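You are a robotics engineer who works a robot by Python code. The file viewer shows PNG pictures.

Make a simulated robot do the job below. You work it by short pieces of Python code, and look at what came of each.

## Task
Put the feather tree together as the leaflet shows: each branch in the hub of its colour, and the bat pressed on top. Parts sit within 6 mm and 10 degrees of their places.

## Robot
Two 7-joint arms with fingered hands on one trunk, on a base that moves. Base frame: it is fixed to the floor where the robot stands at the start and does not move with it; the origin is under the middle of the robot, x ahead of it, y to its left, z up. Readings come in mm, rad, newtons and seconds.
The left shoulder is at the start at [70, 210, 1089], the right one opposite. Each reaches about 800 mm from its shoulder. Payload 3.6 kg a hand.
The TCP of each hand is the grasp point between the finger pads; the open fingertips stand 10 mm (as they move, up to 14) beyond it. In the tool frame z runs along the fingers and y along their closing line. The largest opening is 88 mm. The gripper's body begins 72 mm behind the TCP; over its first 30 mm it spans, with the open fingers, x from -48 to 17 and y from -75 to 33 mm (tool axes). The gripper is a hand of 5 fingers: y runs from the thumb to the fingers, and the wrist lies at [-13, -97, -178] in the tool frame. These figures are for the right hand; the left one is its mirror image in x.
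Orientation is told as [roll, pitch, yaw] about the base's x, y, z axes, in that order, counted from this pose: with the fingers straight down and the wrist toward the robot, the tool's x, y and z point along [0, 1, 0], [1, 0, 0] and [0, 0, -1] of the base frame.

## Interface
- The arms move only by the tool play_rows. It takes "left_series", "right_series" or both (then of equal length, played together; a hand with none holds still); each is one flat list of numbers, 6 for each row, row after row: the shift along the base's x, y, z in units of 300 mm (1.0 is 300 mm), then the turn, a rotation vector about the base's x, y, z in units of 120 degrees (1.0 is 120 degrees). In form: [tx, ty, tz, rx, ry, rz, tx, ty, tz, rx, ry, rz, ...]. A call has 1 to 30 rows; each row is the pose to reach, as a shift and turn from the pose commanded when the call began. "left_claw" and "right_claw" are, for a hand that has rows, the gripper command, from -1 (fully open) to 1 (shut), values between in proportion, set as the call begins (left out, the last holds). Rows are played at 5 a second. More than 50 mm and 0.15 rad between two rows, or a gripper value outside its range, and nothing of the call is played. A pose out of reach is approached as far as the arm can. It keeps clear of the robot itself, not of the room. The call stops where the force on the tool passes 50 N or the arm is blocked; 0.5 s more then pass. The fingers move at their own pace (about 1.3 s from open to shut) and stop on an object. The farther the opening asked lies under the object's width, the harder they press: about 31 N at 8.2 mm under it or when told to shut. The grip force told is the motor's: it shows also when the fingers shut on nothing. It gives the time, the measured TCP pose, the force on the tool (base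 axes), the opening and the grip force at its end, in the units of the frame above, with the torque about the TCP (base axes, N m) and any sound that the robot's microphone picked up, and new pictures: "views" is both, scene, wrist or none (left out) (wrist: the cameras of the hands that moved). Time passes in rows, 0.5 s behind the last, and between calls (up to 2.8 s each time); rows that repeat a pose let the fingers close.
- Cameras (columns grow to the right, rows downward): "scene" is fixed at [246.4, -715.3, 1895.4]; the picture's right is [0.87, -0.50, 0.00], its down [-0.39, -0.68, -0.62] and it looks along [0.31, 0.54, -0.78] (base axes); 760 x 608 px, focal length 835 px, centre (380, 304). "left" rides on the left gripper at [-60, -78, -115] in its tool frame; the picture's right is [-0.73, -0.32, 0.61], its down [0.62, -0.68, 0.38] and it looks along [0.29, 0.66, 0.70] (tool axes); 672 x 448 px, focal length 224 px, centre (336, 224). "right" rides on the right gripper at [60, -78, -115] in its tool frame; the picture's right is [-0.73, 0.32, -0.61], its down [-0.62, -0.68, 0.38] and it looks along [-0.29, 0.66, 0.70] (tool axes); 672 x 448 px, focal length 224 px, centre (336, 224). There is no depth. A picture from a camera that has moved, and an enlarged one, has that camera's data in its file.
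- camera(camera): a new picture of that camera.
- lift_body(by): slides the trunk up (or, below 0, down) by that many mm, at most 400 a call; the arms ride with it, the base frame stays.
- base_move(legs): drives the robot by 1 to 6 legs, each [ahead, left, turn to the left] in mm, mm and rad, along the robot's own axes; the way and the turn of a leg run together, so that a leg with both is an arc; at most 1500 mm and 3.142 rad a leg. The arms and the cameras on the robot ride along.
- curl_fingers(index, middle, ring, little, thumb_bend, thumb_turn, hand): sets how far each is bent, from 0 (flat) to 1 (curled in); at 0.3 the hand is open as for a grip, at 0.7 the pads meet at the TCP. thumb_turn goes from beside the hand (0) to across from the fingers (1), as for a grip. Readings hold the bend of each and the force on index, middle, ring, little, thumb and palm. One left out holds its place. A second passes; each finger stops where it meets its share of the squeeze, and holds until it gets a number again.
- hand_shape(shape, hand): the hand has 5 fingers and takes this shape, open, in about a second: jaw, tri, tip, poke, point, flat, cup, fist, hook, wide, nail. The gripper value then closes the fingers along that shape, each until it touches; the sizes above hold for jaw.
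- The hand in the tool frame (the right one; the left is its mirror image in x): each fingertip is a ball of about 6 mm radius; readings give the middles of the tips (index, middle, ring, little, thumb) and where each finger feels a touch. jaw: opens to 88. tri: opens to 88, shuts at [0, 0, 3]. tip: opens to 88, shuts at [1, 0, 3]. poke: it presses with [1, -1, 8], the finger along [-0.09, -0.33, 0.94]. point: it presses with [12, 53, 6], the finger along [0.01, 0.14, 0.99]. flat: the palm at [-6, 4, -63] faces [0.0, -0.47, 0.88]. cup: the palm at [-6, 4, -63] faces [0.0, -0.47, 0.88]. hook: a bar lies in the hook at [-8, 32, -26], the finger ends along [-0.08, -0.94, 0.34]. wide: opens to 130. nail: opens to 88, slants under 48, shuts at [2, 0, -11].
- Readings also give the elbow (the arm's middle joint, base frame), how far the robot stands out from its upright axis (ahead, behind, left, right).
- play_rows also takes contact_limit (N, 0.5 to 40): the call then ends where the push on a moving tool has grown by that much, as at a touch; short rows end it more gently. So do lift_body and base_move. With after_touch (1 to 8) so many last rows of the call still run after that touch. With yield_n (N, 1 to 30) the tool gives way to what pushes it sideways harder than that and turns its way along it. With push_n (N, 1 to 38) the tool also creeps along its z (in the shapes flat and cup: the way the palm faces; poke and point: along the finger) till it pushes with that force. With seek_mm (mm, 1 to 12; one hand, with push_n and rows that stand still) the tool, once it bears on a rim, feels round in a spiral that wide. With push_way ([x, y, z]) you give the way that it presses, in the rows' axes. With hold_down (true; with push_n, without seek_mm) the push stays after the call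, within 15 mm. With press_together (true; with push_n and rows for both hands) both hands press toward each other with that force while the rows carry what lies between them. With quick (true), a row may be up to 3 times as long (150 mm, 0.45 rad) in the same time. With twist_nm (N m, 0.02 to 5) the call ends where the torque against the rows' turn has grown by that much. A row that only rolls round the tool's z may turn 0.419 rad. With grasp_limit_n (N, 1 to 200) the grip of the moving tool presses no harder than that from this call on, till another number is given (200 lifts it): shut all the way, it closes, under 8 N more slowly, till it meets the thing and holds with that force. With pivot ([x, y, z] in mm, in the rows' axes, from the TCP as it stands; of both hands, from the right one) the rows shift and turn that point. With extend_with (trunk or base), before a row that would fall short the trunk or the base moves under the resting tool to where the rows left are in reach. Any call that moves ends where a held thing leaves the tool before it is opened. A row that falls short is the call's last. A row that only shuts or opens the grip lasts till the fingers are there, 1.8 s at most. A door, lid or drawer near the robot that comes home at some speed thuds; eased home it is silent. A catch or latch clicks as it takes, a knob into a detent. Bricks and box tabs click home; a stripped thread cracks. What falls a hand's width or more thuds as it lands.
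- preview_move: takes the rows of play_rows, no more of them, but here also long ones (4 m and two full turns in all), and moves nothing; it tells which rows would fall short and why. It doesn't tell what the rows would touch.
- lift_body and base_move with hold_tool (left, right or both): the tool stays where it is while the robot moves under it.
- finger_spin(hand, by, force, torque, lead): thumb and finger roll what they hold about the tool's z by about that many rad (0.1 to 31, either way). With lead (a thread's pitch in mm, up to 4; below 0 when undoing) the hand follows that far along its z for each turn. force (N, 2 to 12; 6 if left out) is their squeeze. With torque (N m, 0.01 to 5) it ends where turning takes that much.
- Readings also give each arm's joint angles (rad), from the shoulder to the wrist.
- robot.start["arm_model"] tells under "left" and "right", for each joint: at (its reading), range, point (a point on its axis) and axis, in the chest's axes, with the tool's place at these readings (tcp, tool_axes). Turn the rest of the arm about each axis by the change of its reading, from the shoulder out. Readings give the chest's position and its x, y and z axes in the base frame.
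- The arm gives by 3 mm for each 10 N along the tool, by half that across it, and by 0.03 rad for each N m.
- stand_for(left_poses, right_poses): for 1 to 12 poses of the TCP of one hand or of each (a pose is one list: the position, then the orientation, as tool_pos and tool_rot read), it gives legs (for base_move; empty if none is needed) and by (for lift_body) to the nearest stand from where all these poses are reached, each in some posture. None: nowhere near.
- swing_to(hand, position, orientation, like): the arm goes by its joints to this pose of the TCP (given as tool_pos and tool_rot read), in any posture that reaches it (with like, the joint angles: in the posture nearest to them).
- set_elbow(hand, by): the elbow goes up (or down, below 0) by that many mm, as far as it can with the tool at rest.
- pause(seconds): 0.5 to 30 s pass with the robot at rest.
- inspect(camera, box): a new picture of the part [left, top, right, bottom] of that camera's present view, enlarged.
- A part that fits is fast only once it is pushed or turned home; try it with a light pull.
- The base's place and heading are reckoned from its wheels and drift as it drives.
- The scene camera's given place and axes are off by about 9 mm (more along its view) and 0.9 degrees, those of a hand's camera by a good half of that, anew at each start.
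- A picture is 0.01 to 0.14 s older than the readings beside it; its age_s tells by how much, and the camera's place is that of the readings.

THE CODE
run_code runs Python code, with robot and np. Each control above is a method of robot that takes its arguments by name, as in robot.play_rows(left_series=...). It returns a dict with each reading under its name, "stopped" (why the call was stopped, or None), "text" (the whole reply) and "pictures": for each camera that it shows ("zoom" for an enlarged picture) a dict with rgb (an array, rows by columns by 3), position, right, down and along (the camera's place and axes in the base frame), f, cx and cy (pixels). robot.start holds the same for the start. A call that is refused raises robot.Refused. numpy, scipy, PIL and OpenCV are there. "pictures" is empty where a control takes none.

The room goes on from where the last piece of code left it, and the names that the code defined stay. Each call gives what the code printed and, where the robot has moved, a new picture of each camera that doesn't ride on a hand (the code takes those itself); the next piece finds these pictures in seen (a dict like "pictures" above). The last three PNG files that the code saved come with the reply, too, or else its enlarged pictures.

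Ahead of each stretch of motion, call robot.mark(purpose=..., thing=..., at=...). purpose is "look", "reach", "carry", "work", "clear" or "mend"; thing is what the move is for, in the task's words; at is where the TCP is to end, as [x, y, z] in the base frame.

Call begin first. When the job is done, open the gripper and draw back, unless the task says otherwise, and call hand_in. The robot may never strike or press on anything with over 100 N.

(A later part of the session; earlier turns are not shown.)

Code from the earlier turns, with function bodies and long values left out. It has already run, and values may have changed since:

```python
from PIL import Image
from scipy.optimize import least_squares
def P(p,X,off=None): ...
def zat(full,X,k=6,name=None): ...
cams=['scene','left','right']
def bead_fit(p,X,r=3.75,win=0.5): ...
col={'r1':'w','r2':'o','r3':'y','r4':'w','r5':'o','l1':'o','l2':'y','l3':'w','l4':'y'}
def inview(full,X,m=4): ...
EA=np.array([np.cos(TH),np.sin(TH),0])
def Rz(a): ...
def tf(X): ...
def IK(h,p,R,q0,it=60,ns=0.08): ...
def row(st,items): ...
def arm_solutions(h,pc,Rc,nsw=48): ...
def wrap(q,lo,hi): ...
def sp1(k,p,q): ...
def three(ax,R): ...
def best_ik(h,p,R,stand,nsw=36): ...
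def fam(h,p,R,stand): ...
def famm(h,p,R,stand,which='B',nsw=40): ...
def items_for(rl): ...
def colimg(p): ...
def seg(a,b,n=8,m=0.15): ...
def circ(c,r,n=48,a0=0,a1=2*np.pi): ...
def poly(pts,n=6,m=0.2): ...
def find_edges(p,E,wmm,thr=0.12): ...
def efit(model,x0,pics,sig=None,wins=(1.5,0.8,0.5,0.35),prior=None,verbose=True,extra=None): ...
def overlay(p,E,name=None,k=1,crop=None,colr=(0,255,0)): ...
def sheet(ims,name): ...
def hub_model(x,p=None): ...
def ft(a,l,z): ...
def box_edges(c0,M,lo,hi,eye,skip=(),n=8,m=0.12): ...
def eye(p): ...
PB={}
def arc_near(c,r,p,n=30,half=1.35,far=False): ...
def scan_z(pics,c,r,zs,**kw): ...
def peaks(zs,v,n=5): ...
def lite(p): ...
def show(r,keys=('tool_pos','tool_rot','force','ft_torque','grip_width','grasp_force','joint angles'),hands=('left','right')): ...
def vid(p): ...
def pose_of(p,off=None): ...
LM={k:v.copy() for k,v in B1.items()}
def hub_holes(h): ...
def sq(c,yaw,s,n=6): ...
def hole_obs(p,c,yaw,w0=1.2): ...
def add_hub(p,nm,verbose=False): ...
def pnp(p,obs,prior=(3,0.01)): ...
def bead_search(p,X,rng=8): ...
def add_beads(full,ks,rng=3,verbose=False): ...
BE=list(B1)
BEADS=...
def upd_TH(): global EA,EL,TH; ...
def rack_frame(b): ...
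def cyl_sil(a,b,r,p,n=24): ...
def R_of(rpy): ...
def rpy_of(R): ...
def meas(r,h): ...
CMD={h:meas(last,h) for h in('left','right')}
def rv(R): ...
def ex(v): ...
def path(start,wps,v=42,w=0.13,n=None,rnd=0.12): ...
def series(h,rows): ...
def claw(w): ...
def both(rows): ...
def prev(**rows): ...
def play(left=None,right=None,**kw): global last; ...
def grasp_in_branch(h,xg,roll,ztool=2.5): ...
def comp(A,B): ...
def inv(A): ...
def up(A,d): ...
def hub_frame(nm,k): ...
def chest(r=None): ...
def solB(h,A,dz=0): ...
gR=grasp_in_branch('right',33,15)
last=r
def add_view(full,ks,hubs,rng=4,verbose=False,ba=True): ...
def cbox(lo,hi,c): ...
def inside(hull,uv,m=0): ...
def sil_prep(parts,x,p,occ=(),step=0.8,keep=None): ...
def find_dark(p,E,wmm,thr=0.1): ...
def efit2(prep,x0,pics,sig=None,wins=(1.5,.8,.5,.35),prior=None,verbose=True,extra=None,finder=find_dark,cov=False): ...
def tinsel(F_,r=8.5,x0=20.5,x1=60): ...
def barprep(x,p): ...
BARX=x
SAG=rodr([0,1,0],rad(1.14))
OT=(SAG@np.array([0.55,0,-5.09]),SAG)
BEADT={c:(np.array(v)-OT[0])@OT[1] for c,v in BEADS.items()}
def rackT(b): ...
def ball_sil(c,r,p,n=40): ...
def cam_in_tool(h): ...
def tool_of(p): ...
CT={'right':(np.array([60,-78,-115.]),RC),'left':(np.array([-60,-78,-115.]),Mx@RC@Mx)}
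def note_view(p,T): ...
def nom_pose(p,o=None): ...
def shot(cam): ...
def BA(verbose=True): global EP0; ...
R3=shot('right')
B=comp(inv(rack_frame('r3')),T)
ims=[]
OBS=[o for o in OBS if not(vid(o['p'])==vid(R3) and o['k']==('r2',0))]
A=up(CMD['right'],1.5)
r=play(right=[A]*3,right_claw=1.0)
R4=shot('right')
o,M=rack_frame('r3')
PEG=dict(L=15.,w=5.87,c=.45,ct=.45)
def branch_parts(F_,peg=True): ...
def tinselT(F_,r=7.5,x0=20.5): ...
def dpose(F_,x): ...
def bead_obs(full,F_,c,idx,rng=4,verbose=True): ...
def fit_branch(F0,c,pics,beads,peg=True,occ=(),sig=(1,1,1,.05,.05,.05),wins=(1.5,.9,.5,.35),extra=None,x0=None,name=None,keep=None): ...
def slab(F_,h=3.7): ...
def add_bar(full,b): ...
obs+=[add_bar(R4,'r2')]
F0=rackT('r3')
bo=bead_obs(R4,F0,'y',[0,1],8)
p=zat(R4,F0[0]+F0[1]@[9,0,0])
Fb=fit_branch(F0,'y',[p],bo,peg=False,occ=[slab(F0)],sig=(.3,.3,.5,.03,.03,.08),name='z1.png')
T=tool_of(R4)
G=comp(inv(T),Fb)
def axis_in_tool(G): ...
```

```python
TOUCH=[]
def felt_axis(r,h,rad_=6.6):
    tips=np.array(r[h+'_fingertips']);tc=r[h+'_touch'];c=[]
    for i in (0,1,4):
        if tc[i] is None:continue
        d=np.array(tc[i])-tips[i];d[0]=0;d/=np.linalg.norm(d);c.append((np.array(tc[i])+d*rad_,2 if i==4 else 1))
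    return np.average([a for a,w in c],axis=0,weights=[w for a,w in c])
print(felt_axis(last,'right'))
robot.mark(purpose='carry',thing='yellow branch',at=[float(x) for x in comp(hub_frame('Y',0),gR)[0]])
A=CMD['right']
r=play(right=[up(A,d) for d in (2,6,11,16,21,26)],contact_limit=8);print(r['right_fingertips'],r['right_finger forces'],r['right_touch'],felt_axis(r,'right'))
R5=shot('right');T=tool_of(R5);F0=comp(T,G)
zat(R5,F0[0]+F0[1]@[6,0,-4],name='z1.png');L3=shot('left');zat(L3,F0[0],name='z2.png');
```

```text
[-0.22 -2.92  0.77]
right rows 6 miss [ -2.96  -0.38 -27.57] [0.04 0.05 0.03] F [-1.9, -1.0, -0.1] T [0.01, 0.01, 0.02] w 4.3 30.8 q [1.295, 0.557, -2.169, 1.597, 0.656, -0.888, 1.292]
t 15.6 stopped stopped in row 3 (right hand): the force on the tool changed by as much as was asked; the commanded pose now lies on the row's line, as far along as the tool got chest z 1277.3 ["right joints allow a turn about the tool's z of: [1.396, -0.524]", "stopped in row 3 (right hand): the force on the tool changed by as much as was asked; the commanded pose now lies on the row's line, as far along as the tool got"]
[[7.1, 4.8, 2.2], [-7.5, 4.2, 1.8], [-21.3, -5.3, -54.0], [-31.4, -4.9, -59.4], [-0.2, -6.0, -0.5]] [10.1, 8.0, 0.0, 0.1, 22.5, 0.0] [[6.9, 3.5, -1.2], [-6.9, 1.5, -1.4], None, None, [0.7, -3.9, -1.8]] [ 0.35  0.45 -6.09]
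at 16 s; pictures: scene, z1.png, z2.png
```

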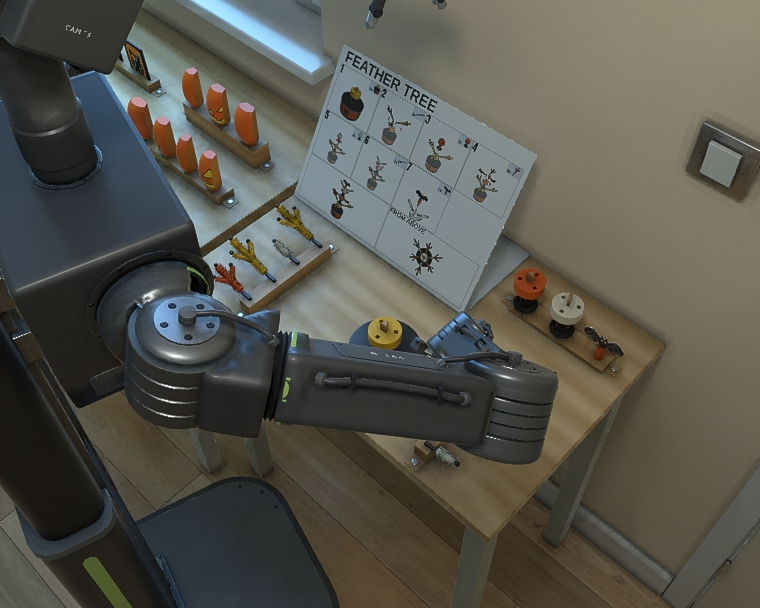

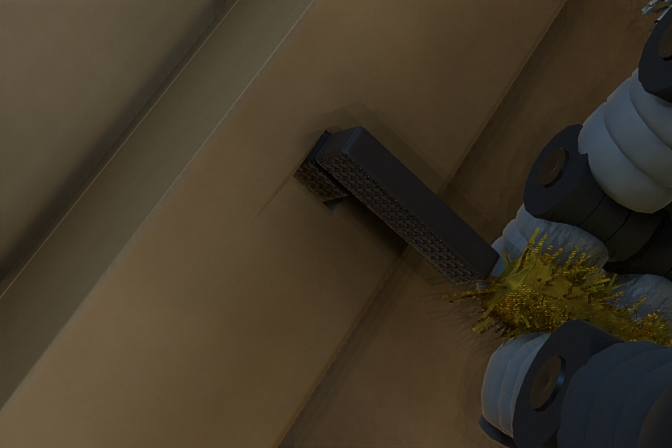

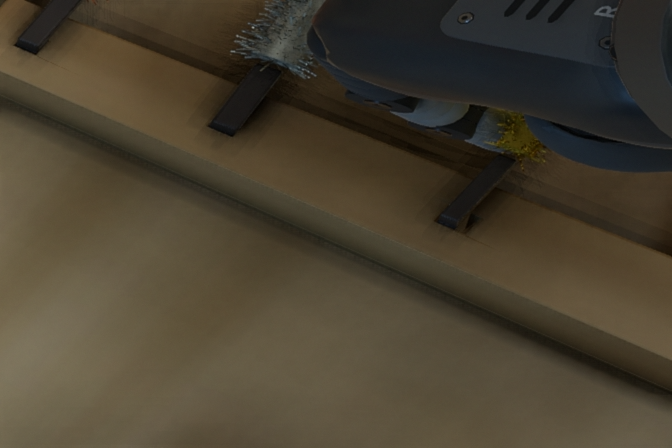

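```python
print(last['text'])
obs=add_beads(R5,[('r2',1),('r2',2)],4,True)+[add_bar(R5,'r2')];print(pnp(R5,obs,(.7,.001)));T=tool_of(R5);print(T[0]-A[0])
zat(R5,T[0],k=2.5,name='z1.png')
F0=up(rackT('r3'),6);bo=bead_obs(R5,F0,'y',[0,1],10);p=zat(R5,F0[0]+F0[1]@[9,0,0]);p2=zat(L3,F0[0])
print(pnp(L3,add_beads(L3,[k for k in BE if k[0] in('l4','r5')],5)+[add_bar(L3,'r5')],(.7,.001)))
sheet([overlay(q,np.concatenate(branch_parts(F0)),crop=1.5) for q in(p,p2)],'z2.png')
```

```text
clock: 15.6
left_tool_pos: [751.7, 97.5, 1283.4]
left_tool_rot: [0.001, 0.002, 0.0]
left_force: [0.2, -0.1, 1.3]
left_ft_torque: [0.01, -0.01, 0.01]
left_grip_width: 86.3
left_grasp_force: 0.0
left_shape: tri
left_bend: [0.31, 0.3, 0.95, 0.96, 0.3, 0.97]
left_finger forces: [0.1, 0.0, 0.0, 0.0, 0.0, 0.1]
left_fingertips: [[-6.4, 48.7, 1.7], [6.6, 50.6, 2.6], [19.8, -5.8, -46.0], [30.3, -6.8, -52.6], [0.4, -49.6, 1.3]]
left_joint angles: [2.176, 0.778, -1.716, 1.887, 1.489, -1.415, 1.117]
left_elbow: [501.1, 355.7, 1411.1]
right_tool_pos: [712.0, -223.6, 793.4]
right_tool_rot: [-0.227, 0.256, 0.228]
right_force: [-1.9, -1.0, -0.1]
right_ft_torque: [0.01, 0.01, 0.02]
right_grip_width: 4.3
right_grasp_force: 30.8
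right_shape: tri
right_bend: [0.71, 0.71, 1.0, 1.0, 0.65, 1.0]
right_finger forces: [10.1, 8.0, 0.0, 0.1, 22.5, 0.0]
right_fingertips: [[7.1, 4.8, 2.2], [-7.5, 4.2, 1.8], [-21.3, -5.3, -54.0], [-31.4, -4.9, -59.4], [-0.2, -6.0, -0.5]]
right_touch: [[6.9, 3.5, -1.2], [-6.9, 1.5, -1.4], -, -, [0.7, -3.9, -1.8]]
right_joint angles: [1.295, 0.557, -2.169, 1.597, 0.656, -0.888, 1.292]
right_elbow: [559.1, -401.9, 1188.2]
right joints allow a turn about the tool's z of: [1.396, -0.524]
trunk travel left (down, up): [-813.0, 127.0]
robot x, y, heading: [228.0, -46.9, 0.003]
stands out: [583.0, 267.0, 472.0, 430.0]
chest position: [235.3, -50.8, 1277.3]
chest axes: [[1.0, 0.0003, -0.0029], [-0.0003, 1.0, 0.0003], [0.0029, -0.0003, 1.0]]
stopped in row 3 (right hand): the force on the tool changed by as much as was asked; the commanded pose now lies on the row's line, as far along as the tool got
('r2', 1) 0.32 (array([2.29, 0.28]), np.float64(4.01), np.float64(0.81))
('r2', 2) 0.33 (array([1.42, 0.05]), np.float64(4.03), np.float64(0.83))
right 64/65 med 0.02
(array([ 0.06, -0.2 , -0.26, -0.  , -0.  ,  0.  ]), np.float64(0.2500060467373828))
[-1.59 -0.97 -2.99]
bead right 0 0.22 (array([ -3.09, -60.63]), np.float64(4.04), np.float64(0.44))
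bead right 1 0.22 (array([ 23.4 , -92.62]), np.float64(3.97), np.float64(0.46))
left 59/85 med 0.07
(array([ 0.08, -0.03, -0.09, -0.  , -0.  , -0.  ]), np.float64(0.06424163084102474))
at 16 s; pictures: z1.png, z2.png
```

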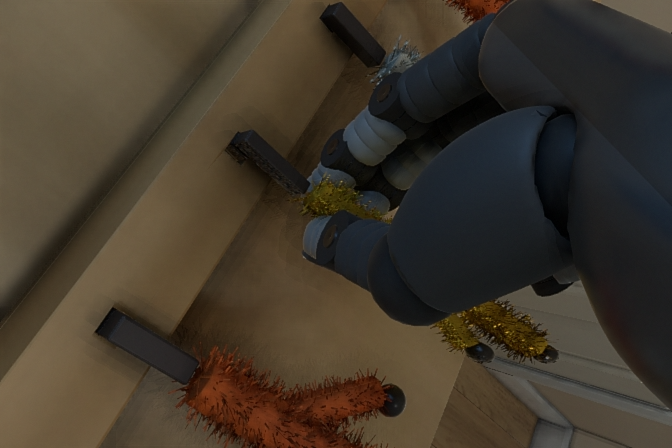

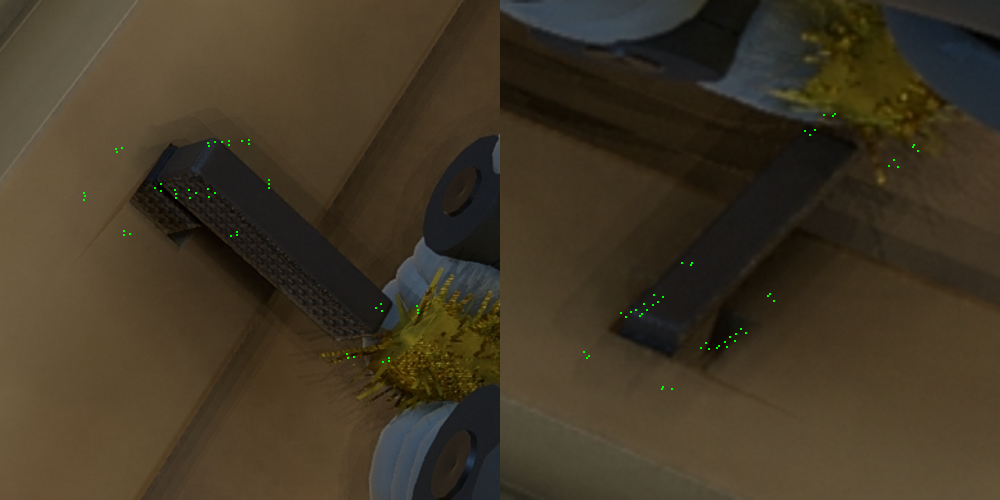

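```python
Ft=rackT('r3')
im=overlay(p,np.array([Ft[0]+Ft[1]@[a*3.3,b*3.3,-.6] for a in(-1,1) for b in(-1,1)]),k=3).crop((750,300,1650,1000));im=Image.fromarray((255*(np.asarray(im)/255.)**.6).astype('uint8'));im.save('z1.png')
im=overlay(p2,np.array([Ft[0]+Ft[1]@[a*3.3,b*3.3,-.6] for a in(-1,1) for b in(-1,1)]),k=1);u,v=P(p2,Ft[0]);im=im.crop((int(u-60),int(v-110),int(u+110),int(v+40))).resize((850,750),Image.BICUBIC);Image.fromarray((255*(np.asarray(im)/255.)**.6).astype('uint8')).save('z2.png')
pb=zat(R5,Ft[0]+Ft[1]@[95,-8,32],k=6,name='z3.png')
```

```text
at 16 s; pictures: z1.png, z2.png, z3.png
```

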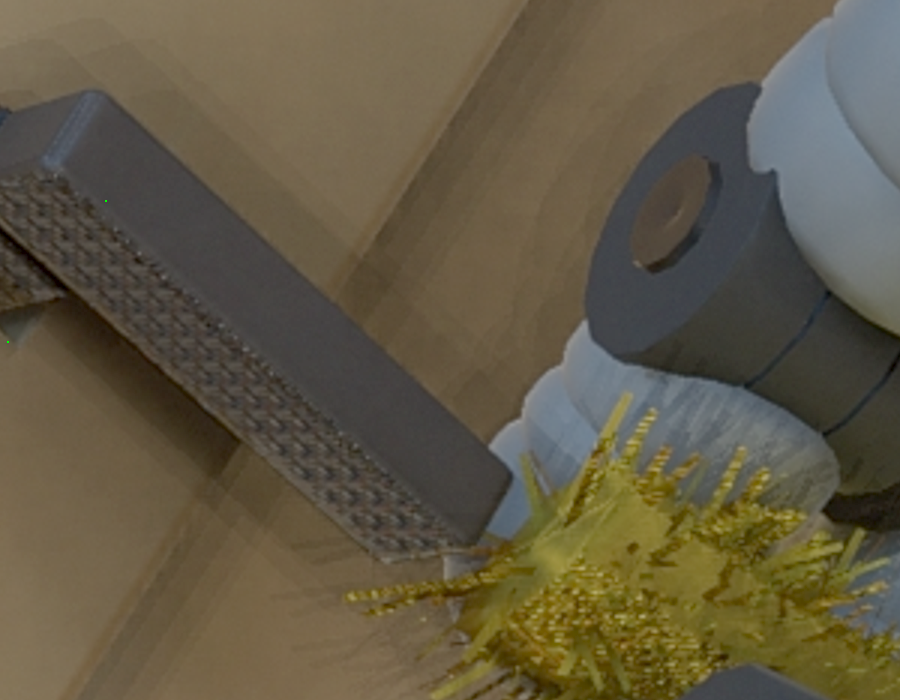

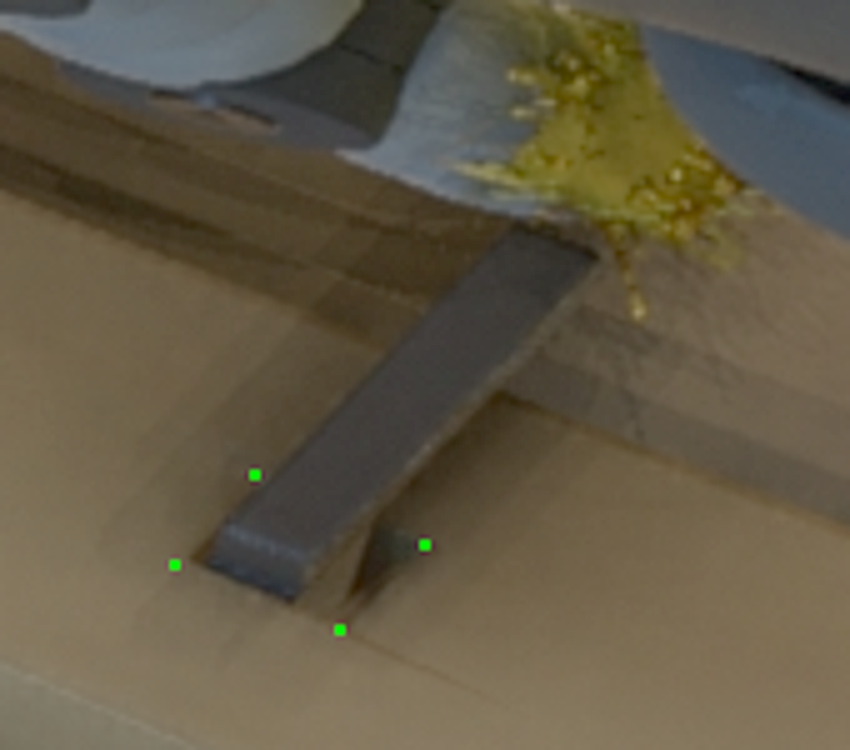

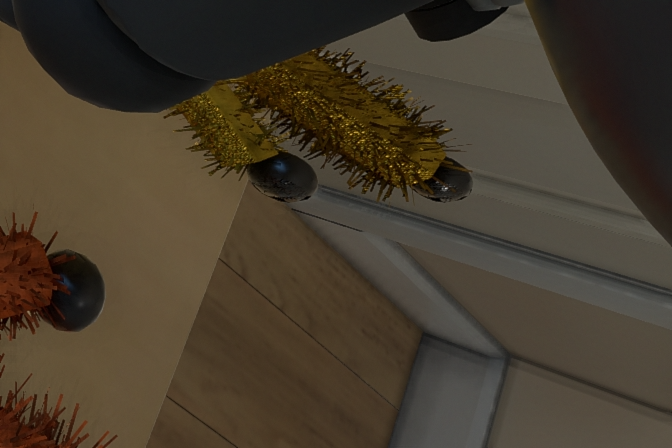

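```python
u0,v0=P(p2,Ft[0]);u0,v0=int(u0-60),int(v0-110)
w=2.7;pts=[(p,[-w,w,5.7],(97,90)),(p,[-w,-w,5.7],(57,168)),(p,[19.9,w,5.7],(513,475)),(p,[19.9,-w,5.7],(475,547)),(p,[19.9,-2.9,.2],(385,562))]
pts=[(q,X,((a+750)/3,(b+300)/3)) for q,X,(a,b) in pts]
pts+=[(p2,X,(u0+a/5,v0+b/5)) for X,(a,b) in [([-w,w,5.7],(235,517)),([-w,-w,5.7],(312,555)),([19.9,w,5.7],(517,222)),([19.9,-w,5.7],(600,255)),([-2.9,w,.2],(200,565)),([-2.9,-w,.2],(292,600))]]
pts+=[(pb,BEADT['y'][0],(441,179)),(pb,BEADT['y'][1],(283,177))]
def rr_(x):
    F_=dpose(Ft,x);return np.concatenate([(P(q,F_[0]+F_[1]@X)-uv)*np.linalg.norm(F_[0]-eye(q))/q['f'] for q,X,uv in pts])
s=least_squares(rr_,np.zeros(6));print(s.x[:3],np.degrees(s.x[3:]),s.fun)
F5=dpose(Ft,s.x);G=comp(inv(tool_of(R5)),F5);print(axis_in_tool(G))
PEG['L']=12
def wire(F_,q):return np.concatenate([box_edges(F_[0],F_[1],[-2.93,-2.93,0],[20,2.93,5.85],eye(q),m=0),box_edges(F_[0],F_[1],[-2.93,-2.93,-12],[2.93,2.93,0],eye(q),m=0)])
sheet([overlay(q,wire(F5,q),crop=1.3) for q in(p,p2)],'z1.png')
```

```text
[0.02 0.63 1.16] [-11.48  -2.35   0.36] [ 0.45 -1.   -0.46  0.39  0.35 -1.08 -0.15  0.54 -0.51  0.87 -4.05  0.06  2.18  1.27 -4.   -1.18  2.06  0.18 -0.98 -1.08  3.68  0.42 -1.04 -2.38  0.75  5.16]
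[array([ 7.41,  2.57, -3.2 ]), array([ 0.25,  2.9 , -3.56]), array([-6.9 ,  3.22, -3.92])]
at 16 s; pictures: z1.png
```

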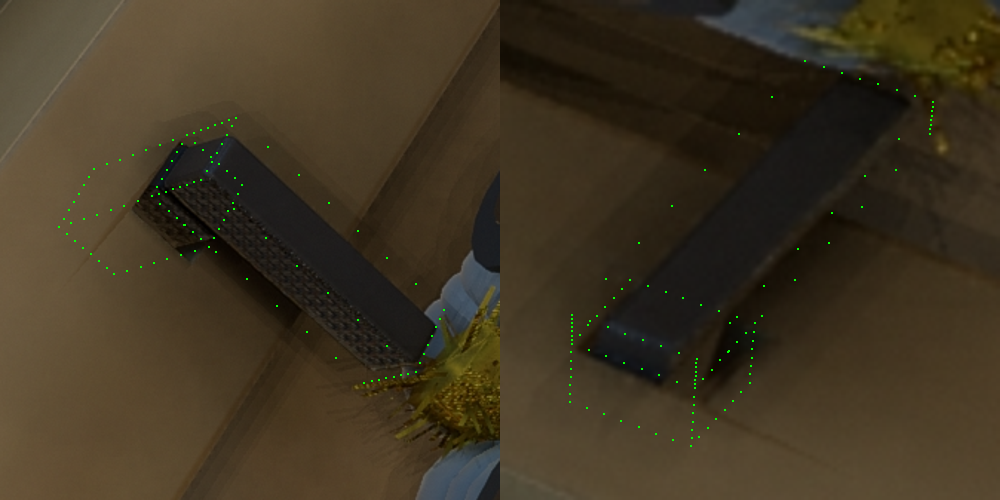

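```python
r=robot.pause(seconds=0.5);last=r;show(r,keys=('tool_pos','force','ft_torque','grip_width','grasp_force','finger forces','fingertips','touch'),hands=('right',))
R5=shot('right');p=zat(R5,Ft[0]+Ft[1]@[12,0,2],name='z1.png');zat(R5,Ft[0]+Ft[1]@[40,0,5],k=2.5,name='z2.png');L3=shot('left');p2=zat(L3,Ft[0],name='z3.png')
```

```text
t 16.1 stopped: None | chest [235.7, -50.9, 1277.2] [228.0, -46.9, 0.003]
  right tool_pos [712.2, -223.6, 793.1]; force [-2.5, -2.8, 0.4]; ft_torque [0.04, 0.04, 0.03]; grip_width 4.3; grasp_force 30.8; finger forces [10.7, 8.0, 0.1, 0.1, 22.1, 0.1]; fingertips [[7.6, 4.7, 2.4], [-6.8, 2.8, 2.0], [-21.0, -3.9, -55.2], [-30.4, -4.3, -59.3], [-0.2, -6.0, -0.5]]; touch [[7.0, 3.3, -1.5], [-7.3, 1.6, -2.0], None, None, [0.9, -2.5, -3.7]]
at 16 s; pictures: scene, z1.png, z2.png, z3.png
```

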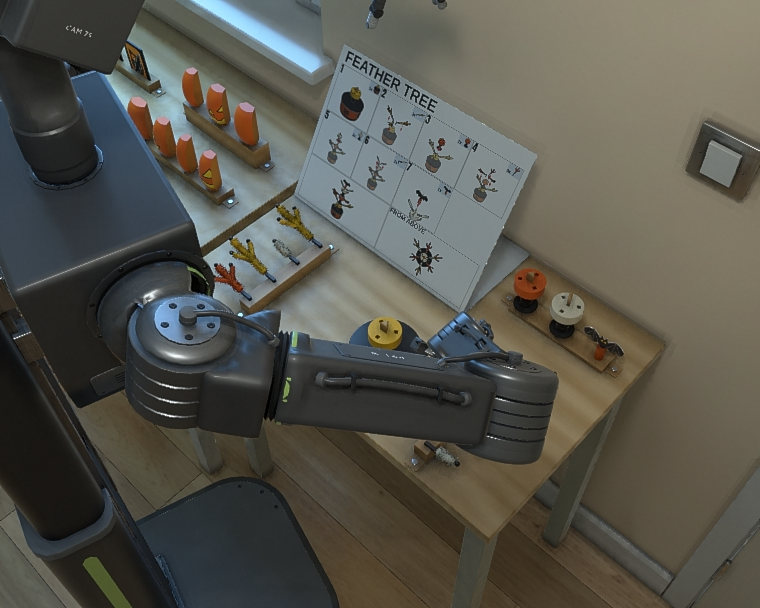

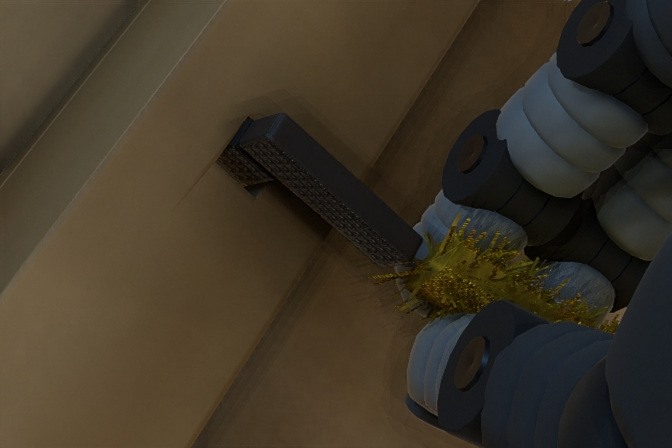

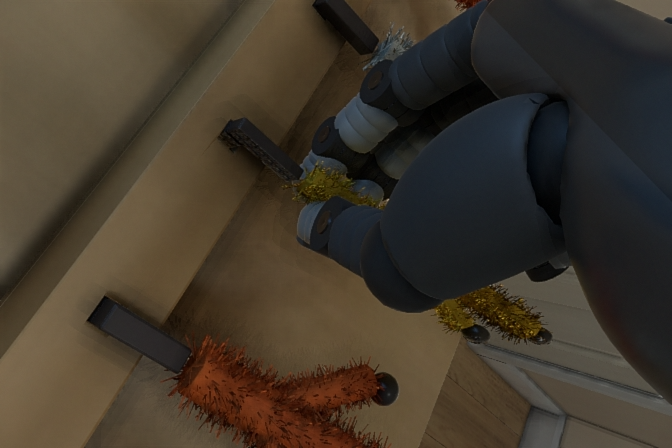

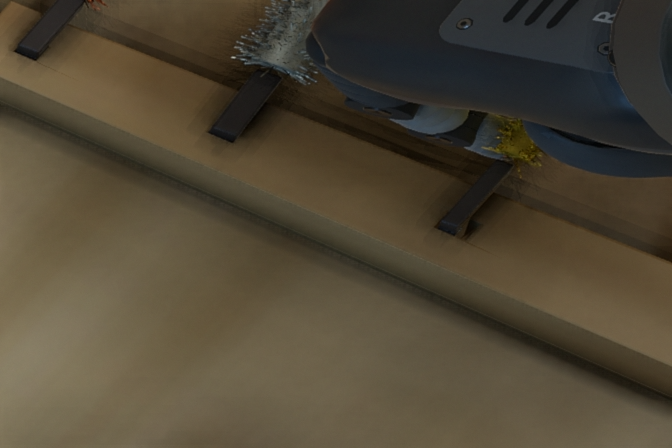

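```python
FELT=[('right',(np.array([-0.42,-0.72,1.92])-cam_in_tool('right')[0])@cam_in_tool('right')[1],np.array([-0.22,-2.92,0.77]))]
import inspect as _i
def felt_res(x):
    out=[np.zeros(0)]
    for h,d,f_ in FELT:
        o=x[6*cams.index(h):][:6];t,R=comp(CT[h],(o[:3],ex(o[3:])));out.append((t+R@d-f_)[1:]/.7)
    return np.concatenate(out)
_ls=least_squares
def BA2(verbose=True):
    global least_squares
    least_squares=lambda f,x0,**k:_ls(lambda x:np.r_[f(x),felt_res(x)],x0,**k)
    try:BA(verbose)
    finally:least_squares=_ls
BA2()
gR=grasp_in_branch('right',33,15,ztool=3.3)
GA=comp(rack_frame('r3'),gR);print(GA[0],A[0],CMD['right'][0],(GA[0]-A[0])@A[1])
robot.mark(purpose='mend',thing='yellow branch',at=[float(x) for x in GA[0]])
c0=CMD['right']
r=play(right=[c0,c0,((c0[0]+GA[0])/2,GA[1]),GA],right_claw=claw(21));print(r['right_fingertips'],r['right_finger forces'],r['right_touch'])
R6=shot('right');zat(R6,Ft[0]+Ft[1]@[40,0,5],k=2.5,name='z2.png');
```

```text
scene [1.79 1.26 6.46] [-0.19 -0.18  0.26] +- [1.52 0.84 1.36] [0.03 0.07 0.08]
left [ 4.89  0.83 -6.24] [-0.07  0.2   0.06] +- [0.56 0.47 0.85] [0.07 0.06 0.08]
right [-0.51  1.33 -6.33] [-0.1  -0.12  0.23] +- [0.46 0.47 0.64] [0.08 0.05 0.08]
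ep0 [ 2.12 -0.43] 0.09874007978855152 rms 0.42 n 129 view rms 0.4 landmark shift [-1.14  0.22  1.56] +- [0.67 0.52 0.7 ] tips [ 0.4   0.35  0.19 -0.61 -0.07  0.91  0.58 -0.93]
[ 713.3  -222.1   796.67] [ 714.96 -223.22  794.97] [ 712.  -223.6  793.4] [ 1.13 -1.75 -1.6 ]
right rows 4 miss [2.4  0.2  1.43] [0.04 0.05 0.09] F [-0.4, 0.3, 0.7] T [0.01, -0.02, 0.01] w 21.9 0.1 q [1.306, 0.553, -2.164, 1.602, 0.67, -0.895, 1.285]
t 18.2 stopped None chest z 1276.3 ["right joints allow a turn about the tool's z of: [1.396, -0.524]"]
Traceback (most recent call last):
  File "code48", line 20, in <module>
    r=play(right=[c0,c0,((c0[0]+GA[0])/2,GA[1]),GA],right_claw=claw(21));print(r['right_fingertips'],r['right_finger forces'],r['right_touch'])
                                                                                                                              ~^^^^^^^^^^^^^^^
KeyError: 'right_touch'
at 18 s; pictures: scene
```

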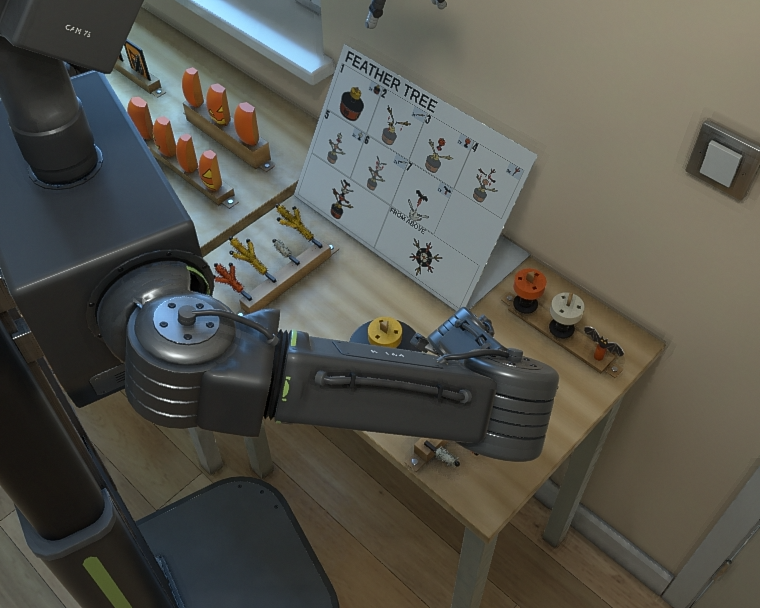

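```python
R6=shot('right');zat(R6,Ft[0]+Ft[1]@[40,0,5],k=2.5,name='z2.png');print(last['right_fingertips'])
obs=add_beads(R6,[('r2',1),('r2',2)],4,True)+[add_bar(R6,'r2')];print(pnp(R6,obs,(.7,.001)));T=tool_of(R6);print('tool-GA',T[0]-GA[0])
F0=rackT('r3');bo=bead_obs(R6,F0,'y',[0,1],8);p=zat(R6,F0[0]+F0[1]@[9,0,0])
Fb=fit_branch(F0,'y',[p],bo,peg=False,occ=[slab(F0)],sig=(.3,.3,.5,.03,.03,.08),name='z1.png')
G=comp(inv(T),Fb);print(axis_in_tool(G))
```

```text
[[6.8, 16.5, 3.5], [-6.8, 18.2, 2.8], [-21.3, -6.0, -46.7], [-30.9, -7.3, -51.9], [0.5, -16.7, 2.6]]
('r2', 1) 0.31 (array([ 1.92, -1.47]), np.float64(4.01), np.float64(0.81))
('r2', 2) 0.32 (array([ 1.45, -1.26]), np.float64(4.03), np.float64(0.83))
right 65/66 med 0.03
(array([-0.12,  0.08, -0.04, -0.  ,  0.  ,  0.  ]), np.float64(0.03956730682469356))
tool-GA [2.63 1.35 0.22]
bead right 0 0.24 (array([ 6.2 , -1.51]), np.float64(3.99), np.float64(0.6))
bead right 1 0.31 (array([ 9.6 , -5.23]), np.float64(4.0), np.float64(0.85))
right 47/70 med 0.03
d [0.18 0.58 0.09] [-1.32 -0.35 -0.3 ] +- [0.28 0.14 0.36] [0.58 0.25 0.23] extra [ 0.56 -2.01 -0.85  2.4 ]
[array([ 6.43, -2.23,  3.73]), array([-0.74, -2.25,  3.68]), array([-7.92, -2.26,  3.64])]
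at 18 s; pictures: z2.png, z1.png
```

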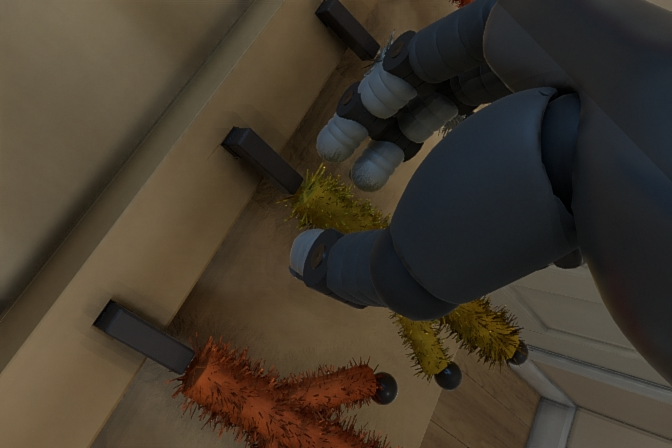

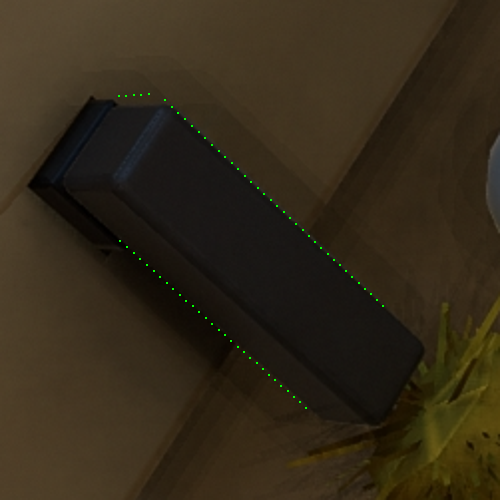

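```python
def refit_model():
    global OT,BEADT
    for c,bs in(('w',['r1','r4','l3']),('o',['r2','r5','l1']),('y',['r3','l2','l4'])):
        D=[]
        for b in bs:
            M=rack_frame(b)[1];X=np.array([LM[b,i] for i in range(len(BEADS[c]))]);D.append((X-X.mean(0))@M)
        BEADS[c]=np.array(BEADS[c]).mean(0)+np.mean(D,0)
    for c,b,pp in(('w','r1',PB['r1']),('o','r2',PB['r2']+[zat(R6,rackT('r2')[0]+rackT('r2')[1]@[9,0,3])]),('y','r3',PB['r3'])):
        for q in pp:q['b']=b
        x=efit2(barprep,BARX,pp,wins=(.6,.4,.3),sig=np.array([1,1,.1,.5,1,.5,.01]));print(c,x,np.degrees(x[6]),x[4]-x[0]);RF[c]=x
RF={};refit_model();print(BEADS)
```

```text
scene 45/49 med 0.02; left 41/57 med 0.03; right 56/59 med 0.05; right 51/52 med 0.02
w [-2.05  0.04  5.86 -5.11 20.84  0.59 -0.02] -1.1859070311115283 22.896576543144324
scene 47/49 med 0.02; left 52/56 med 0.02; right 56/61 med 0.02; right 45/45 med 0.03; right 40/41 med 0.03
o [-1.88 -0.03  5.82 -4.98 20.94  0.84 -0.02] -1.1436921986412536 22.815305314012576
scene 48/49 med 0.02; left 55/57 med 0.03; right 57/58 med 0.03; right 43/50 med 0.03
y [-1.67 -0.08  5.85 -4.76 21.02  1.   -0.02] -1.1437963403631706 22.6920068575049
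{'w': array([[59.3 ,  0.  ,  9.75]]), 'o': array([[85.71,  0.01, 15.59],
       [69.39, -6.37, 13.81],
       [69.35,  6.35, 13.79]]), 'y': array([[110.04,   0.02,  21.37],
       [ 87.06,   6.34,  17.77],
       [ 87.1 ,  -6.35,  17.76]])}
at 18 s; pictures: 240_zoom.png
```

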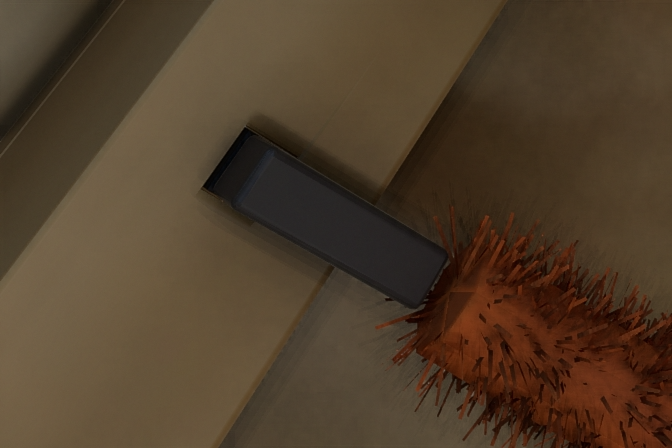

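```python
for b in ['r2','r5','l1','r3','l2','l4']:
    M=rack_frame(b)[1];X=np.array([LM[b,i] for i in range(3)]);print(b,((X-X.mean(0))@M).ravel(),[sum(o['k']==(b,i) for o in OBS) for i in range(3)])
for c,bs in(('o',['r2','r5']),('y',['r3'])):
    D=[]
    for b in bs:
        M=rack_frame(b)[1];X=np.array([LM[b,i] for i in range(3)]);D.append((X-X.mean(0))@M)
    BEADS[c]=np.array(BEADS[c]).mean(0)+np.mean(D,0)
BEADT={}
for c in 'woy':
    x=RF[c];o=SAG@np.array([x[0]+2.93,x[1],(x[3]+x[5])/2-2.925]);sh=o-OT[0];BEADS[c]=np.array(BEADS[c])-sh;BEADT[c]=(BEADS[c]-OT[0])@OT[1]
print(BEADS,BEADT)
for b in col:print(b,tf(rackT(b)[0]))
F0=rackT('r3');Fb=fit_branch(F0,'y',[p],bo,peg=False,occ=[slab(F0)],sig=(.3,.3,.5,.03,.03,.08),name='z1.png')
T=tool_of(R6);G=comp(inv(T),Fb);print(axis_in_tool(G))
```

```text
r2 [ 10.9    0.02   1.17  -5.44 -19.06  -0.57  -5.46  19.04  -0.6 ] [4, 9, 9]
r5 [ 10.91   0.02   1.17  -5.44 -19.04  -0.6   -5.48  19.02  -0.57] [6, 7, 6]
l1 [ 10.86   0.01   1.24  -5.4   19.    -0.59  -5.46 -19.01  -0.65] [2, 2, 2]
r3 [ 15.42   0.     2.18  -7.73 -19.05  -1.04  -7.7   19.05  -1.14] [4, 5, 6]
l2 [ 15.29   0.08   2.4   -7.68  19.    -1.21  -7.61 -19.08  -1.19] [1, 2, 2]
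l4 [ 15.2   -0.02   2.64  -7.61  19.06  -1.33  -7.59 -19.03  -1.3 ] [3, 4, 4]
{'w': array([[58.98, -0.04,  9.85]]), 'o': array([[ 85.22,   0.05,  15.48],
       [ 68.87, -19.01,  13.73],
       [ 68.85,  19.06,  13.73]]), 'y': array([[109.45,   0.08,  20.88],
       [ 86.29, -18.98,  17.65],
       [ 86.33,  19.13,  17.56]])} {'w': array([[58.22, -0.04, 16.11]]), 'o': array([[ 84.34,   0.05,  22.27],
       [ 68.04, -19.01,  20.19],
       [ 68.01,  19.06,  20.18]]), 'y': array([[108.46,   0.08,  28.14],
       [ 85.37, -18.98,  24.46],
       [ 85.41,  19.13,  24.37]])}
r1 [ 521.16 -382.23  784.83]
r2 [ 571.2  -382.31  785.05]
r3 [ 621.29 -382.34  785.17]
r4 [ 671.39 -382.3   784.93]
r5 [ 721.47 -382.34  785.08]
l1 [521.34  18.82 785.05]
l2 [576.26  18.83 785.18]
l3 [631.2   18.75 784.88]
l4 [686.62  18.88 785.17]
right 53/70 med 0.03
d [0.16 0.56 0.16] [-0.3  -0.43 -0.1 ] +- [0.19 0.13 0.33] [0.47 0.18 0.17] extra [ 0.32 -1.49 -0.55  1.85]
[array([ 5.68, -2.43,  3.56]), array([-1.5 , -2.45,  3.5 ]), array([-8.67, -2.48,  3.45])]
at 18 s; pictures: z1.png
```

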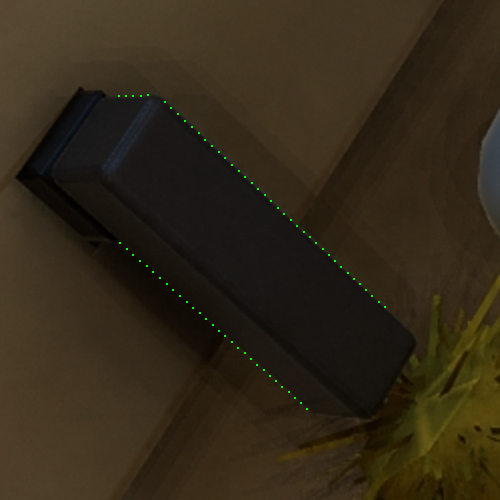

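```python
def hub_model(x,p=None):
    cx,cy,z,ph,R,rh,s=x[:7];c=np.array([cx,cy,z]);E=[circ(c,R,60)]
    for k in range(3):
        M=Rz(ph+k*2*np.pi/3);E.append(poly([c+M@[rh+a*s/2,b*s/2,0] for a,b in[(-1,-1),(1,-1),(1,1),(-1,1)]]))
    return np.concatenate(E)
def fing(r,h):print(h,'tips',[r[h+'_fingertips'][i] for i in(0,1,4)],'ff',r[h+'_finger forces'],'touch',r.get(h+'_touch'))
CMD['right']=(T[0],CMD['right'][1])
A=(T[0]+T[1]@[-1,-2.3,0],CMD['right'][1])
r=play(right=[A]*7,right_claw=1.0,grasp_limit_n=8);fing(r,'right');print(felt_axis(r,'right'))
R7=shot('right');zat(R7,Ft[0]+Ft[1]@[40,0,5],k=2.5,name='z2.png');
```

```text
right rows 7 miss [0.26 0.28 1.61] [0.04 0.05 0.09] F [-2.0, 0.5, 0.5] T [0.02, -0.02, 0.06] w 9.1 8.0 q [1.309, 0.564, -2.164, 1.614, 0.667, -0.899, 1.285]
t 20.0 stopped None chest z 1276.3 ["right joints allow a turn about the tool's z of: [1.396, -0.524]"]
right tips [[7.3, 9.0, 3.1], [-6.8, 7.8, 3.1], [-0.8, -11.8, 2.3]] ff [1.9, 4.2, 0.1, 0.0, 6.6, 0.1] touch [[7.1, 4.5, 4.1], [-6.8, 4.7, 4.1], None, None, [0.0, -7.1, 2.3]]
[ 0.07 -1.13  4.06]
at 20 s; pictures: scene, z2.png
```

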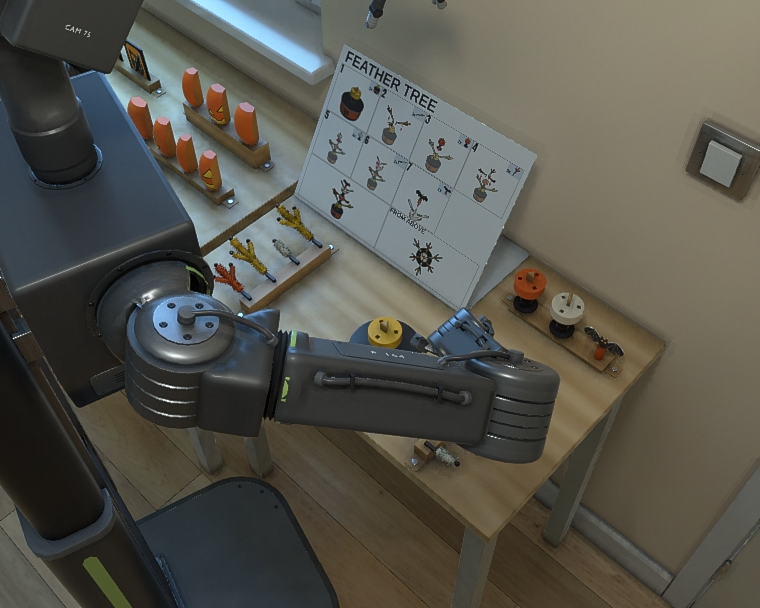

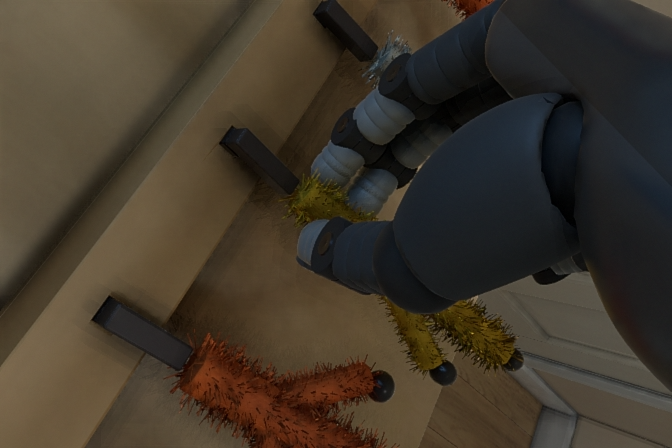

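```python
AXP=(np.array([33,0,9.75+(33-59.3)*.224])-OT[0])@OT[1]
def sq_map(F_,s,n):
    c=F_[0]+F_[1]@AXP
    return lambda V:V+np.multiply.outer((V-c)@n,n)*(s-1)
def fit_held(F0,c,pics,beads,n,peg=True,occ=(),sig=(1,1,1,.05,.05,.05,.3),s0=.9,wins=(1.5,.9,.5,.35),extra=None,x0=None,name=None,keep=None,pegfit=False):
    def parts(x):
        if pegfit:PEG['L'],PEG['w']=15+x[7],5.8+x[8]
        F_=dpose(F0,x);m=sq_map(F_,s0+x[6],n);return [m(v) for v in branch_parts(F_,peg)]
    def prep(x,p):return sil_prep(parts,x,p,occ=[tinselT(dpose(F0,x))]+list(occ),step=.5,keep=keep)
    def ext(x):
        F_=dpose(F0,x);o=[np.zeros(0)];m=sq_map(F_,s0+x[6],n)
        for p,i,uv in beads:
            X=m(F_[0]+F_[1]@BEADT[c][i]);o.append((P(p,X)-uv)*np.linalg.norm(X-eye(p))/p['f']/.35)
        if extra:o.append(extra(F_))
        return np.concatenate(o)
    x0=np.zeros(len(sig)) if x0 is None else x0
    x,sd_=efit2(prep,x0,pics,sig=np.array(sig),wins=wins,extra=ext,prior=np.zeros(len(sig)),cov=True)
    print('d',x[:3],np.degrees(x[3:6]),'s',round(s0+x[6],3),x[7:],'+-',sd_[:3],np.degrees(sd_[3:6]),sd_[6:],'extra',ext(x))
    if name:sheet([overlay(p,prep(x,p)(x),crop=1.6) for p in pics],name)
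    return dpose(F0,x),s0+x[6]
def bead_obs(full,F_,c,idx,rng=4,verbose=True,m=None):
    out=[]
    for i in idx:
        X=F_[0]+F_[1]@BEADT[c][i]
        if m:X=m(X)
        if not inview(full,X,8):continue
        p=zat(full,X);Xs,sc=bead_search(p,X,rng);f=bead_fit(p,Xs,3.9,0.3) if sc>.1 else None
        if verbose:print('bead',full['cam'],i,round(sc,2),None if f is None else (f[0]-P(p,X),round(f[1],2),round(f[2],2)))
        if f and f[2]>.4 and abs(f[1]-3.9)<.35:out.append((p,i,f[0]))
    return out
obs=add_beads(R7,[('r2',1),('r2',2)],4,True)+[add_bar(R7,'r2')];print(pnp(R7,obs,(.7,.001)));T=tool_of(R7);print('tool-cmd',T[0]-A[0])
F0=rackT('r3');bo=bead_obs(R7,F0,'y',[0,1],8);p=zat(R7,F0[0]+F0[1]@[9,0,0])
Fb,s=fit_held(F0,'y',[p],bo,T[1][:,1],peg=False,occ=[slab(F0)],sig=(.3,.4,.5,.03,.03,.08,.3),name='z1.png')
G=comp(inv(T),Fb);print(axis_in_tool(G));zat(R7,F0[0]+F0[1]@[95,-10,26],name='z2.png');
```

```text
('r2', 1) 0.32 (array([-1.95, -5.9 ]), np.float64(4.0), np.float64(0.83))
('r2', 2) 0.34 (array([-2.49, -4.34]), np.float64(4.03), np.float64(0.83))
right 66/66 med 0.03
(array([-0.37,  0.23,  0.76, -0.  ,  0.  , -0.  ]), np.float64(0.21062690262999698))
tool-cmd [ 0.13 -0.03  1.35]
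bead right 0 0.24 (array([ 2.89, 15.72]), np.float64(3.81), np.float64(0.58))
bead right 1 0.29 (array([  2.98, -11.47]), np.float64(3.96), np.float64(0.61))
right 50/69 med 0.01
d [-0.14  0.48  0.14] [-0.5  -0.66 -1.6 ] s 0.858 [] +- [0.2  0.16 0.37] [0.79 0.27 0.28] [0.02] extra [-0.36 -0.17  0.33  0.41]
[array([ 7.35, -0.63,  4.87]), array([ 0.18, -0.84,  4.84]), array([-6.99, -1.05,  4.81])]
at 20 s; pictures: z1.png, z2.png
```

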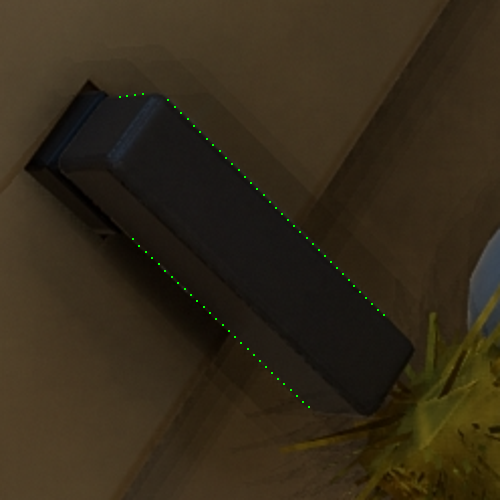

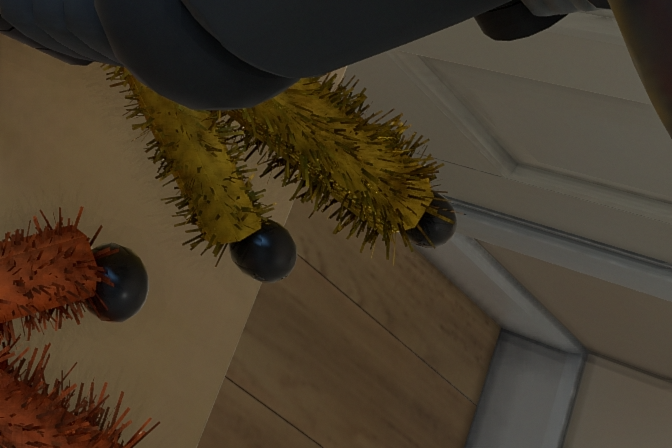

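```python
robot.mark(purpose='carry',thing='yellow branch',at=[float(x) for x in comp(hub_frame('Y',0),gR)[0]])
A=(CMD['right'][0]-0.5*EA,CMD['right'][1])
r=play(right=[up(A,d) for d in (1.5,5,10,15,20,25)],contact_limit=6);fing(r,'right');print(felt_axis(r,'right'))
R8=shot('right');T=tool_of(R8);F0=comp(T,G)
p=zat(R8,F0[0]+F0[1]@[6,0,-4],name='z1.png');L4=shot('left');p2=zat(L4,F0[0],name='z2.png');
```

```text
right rows 6 miss [ 1.44 -0.48  2.71] [0.04 0.05 0.09] F [0.0, 1.0, -0.9] T [0.02, 0.02, -0.01] w 7.2 8.0 q [1.36, 0.602, -2.15, 1.691, 0.698, -0.941, 1.262]
t 21.9 stopped None chest z 1276.3 ["right joints allow a turn about the tool's z of: [1.396, -0.524]"]
right tips [[7.3, 9.0, 3.1], [-7.1, 7.6, 2.4], [0.6, -9.5, 1.3]] ff [2.1, 3.6, 0.0, 0.0, 5.8, 0.1] touch [[7.2, 5.0, 3.4], [-8.1, 2.6, 3.4], None, None, [0.5, -6.0, 3.3]]
[ 0.03 -1.5   5.43]
at 22 s; pictures: scene, z1.png, z2.png
```

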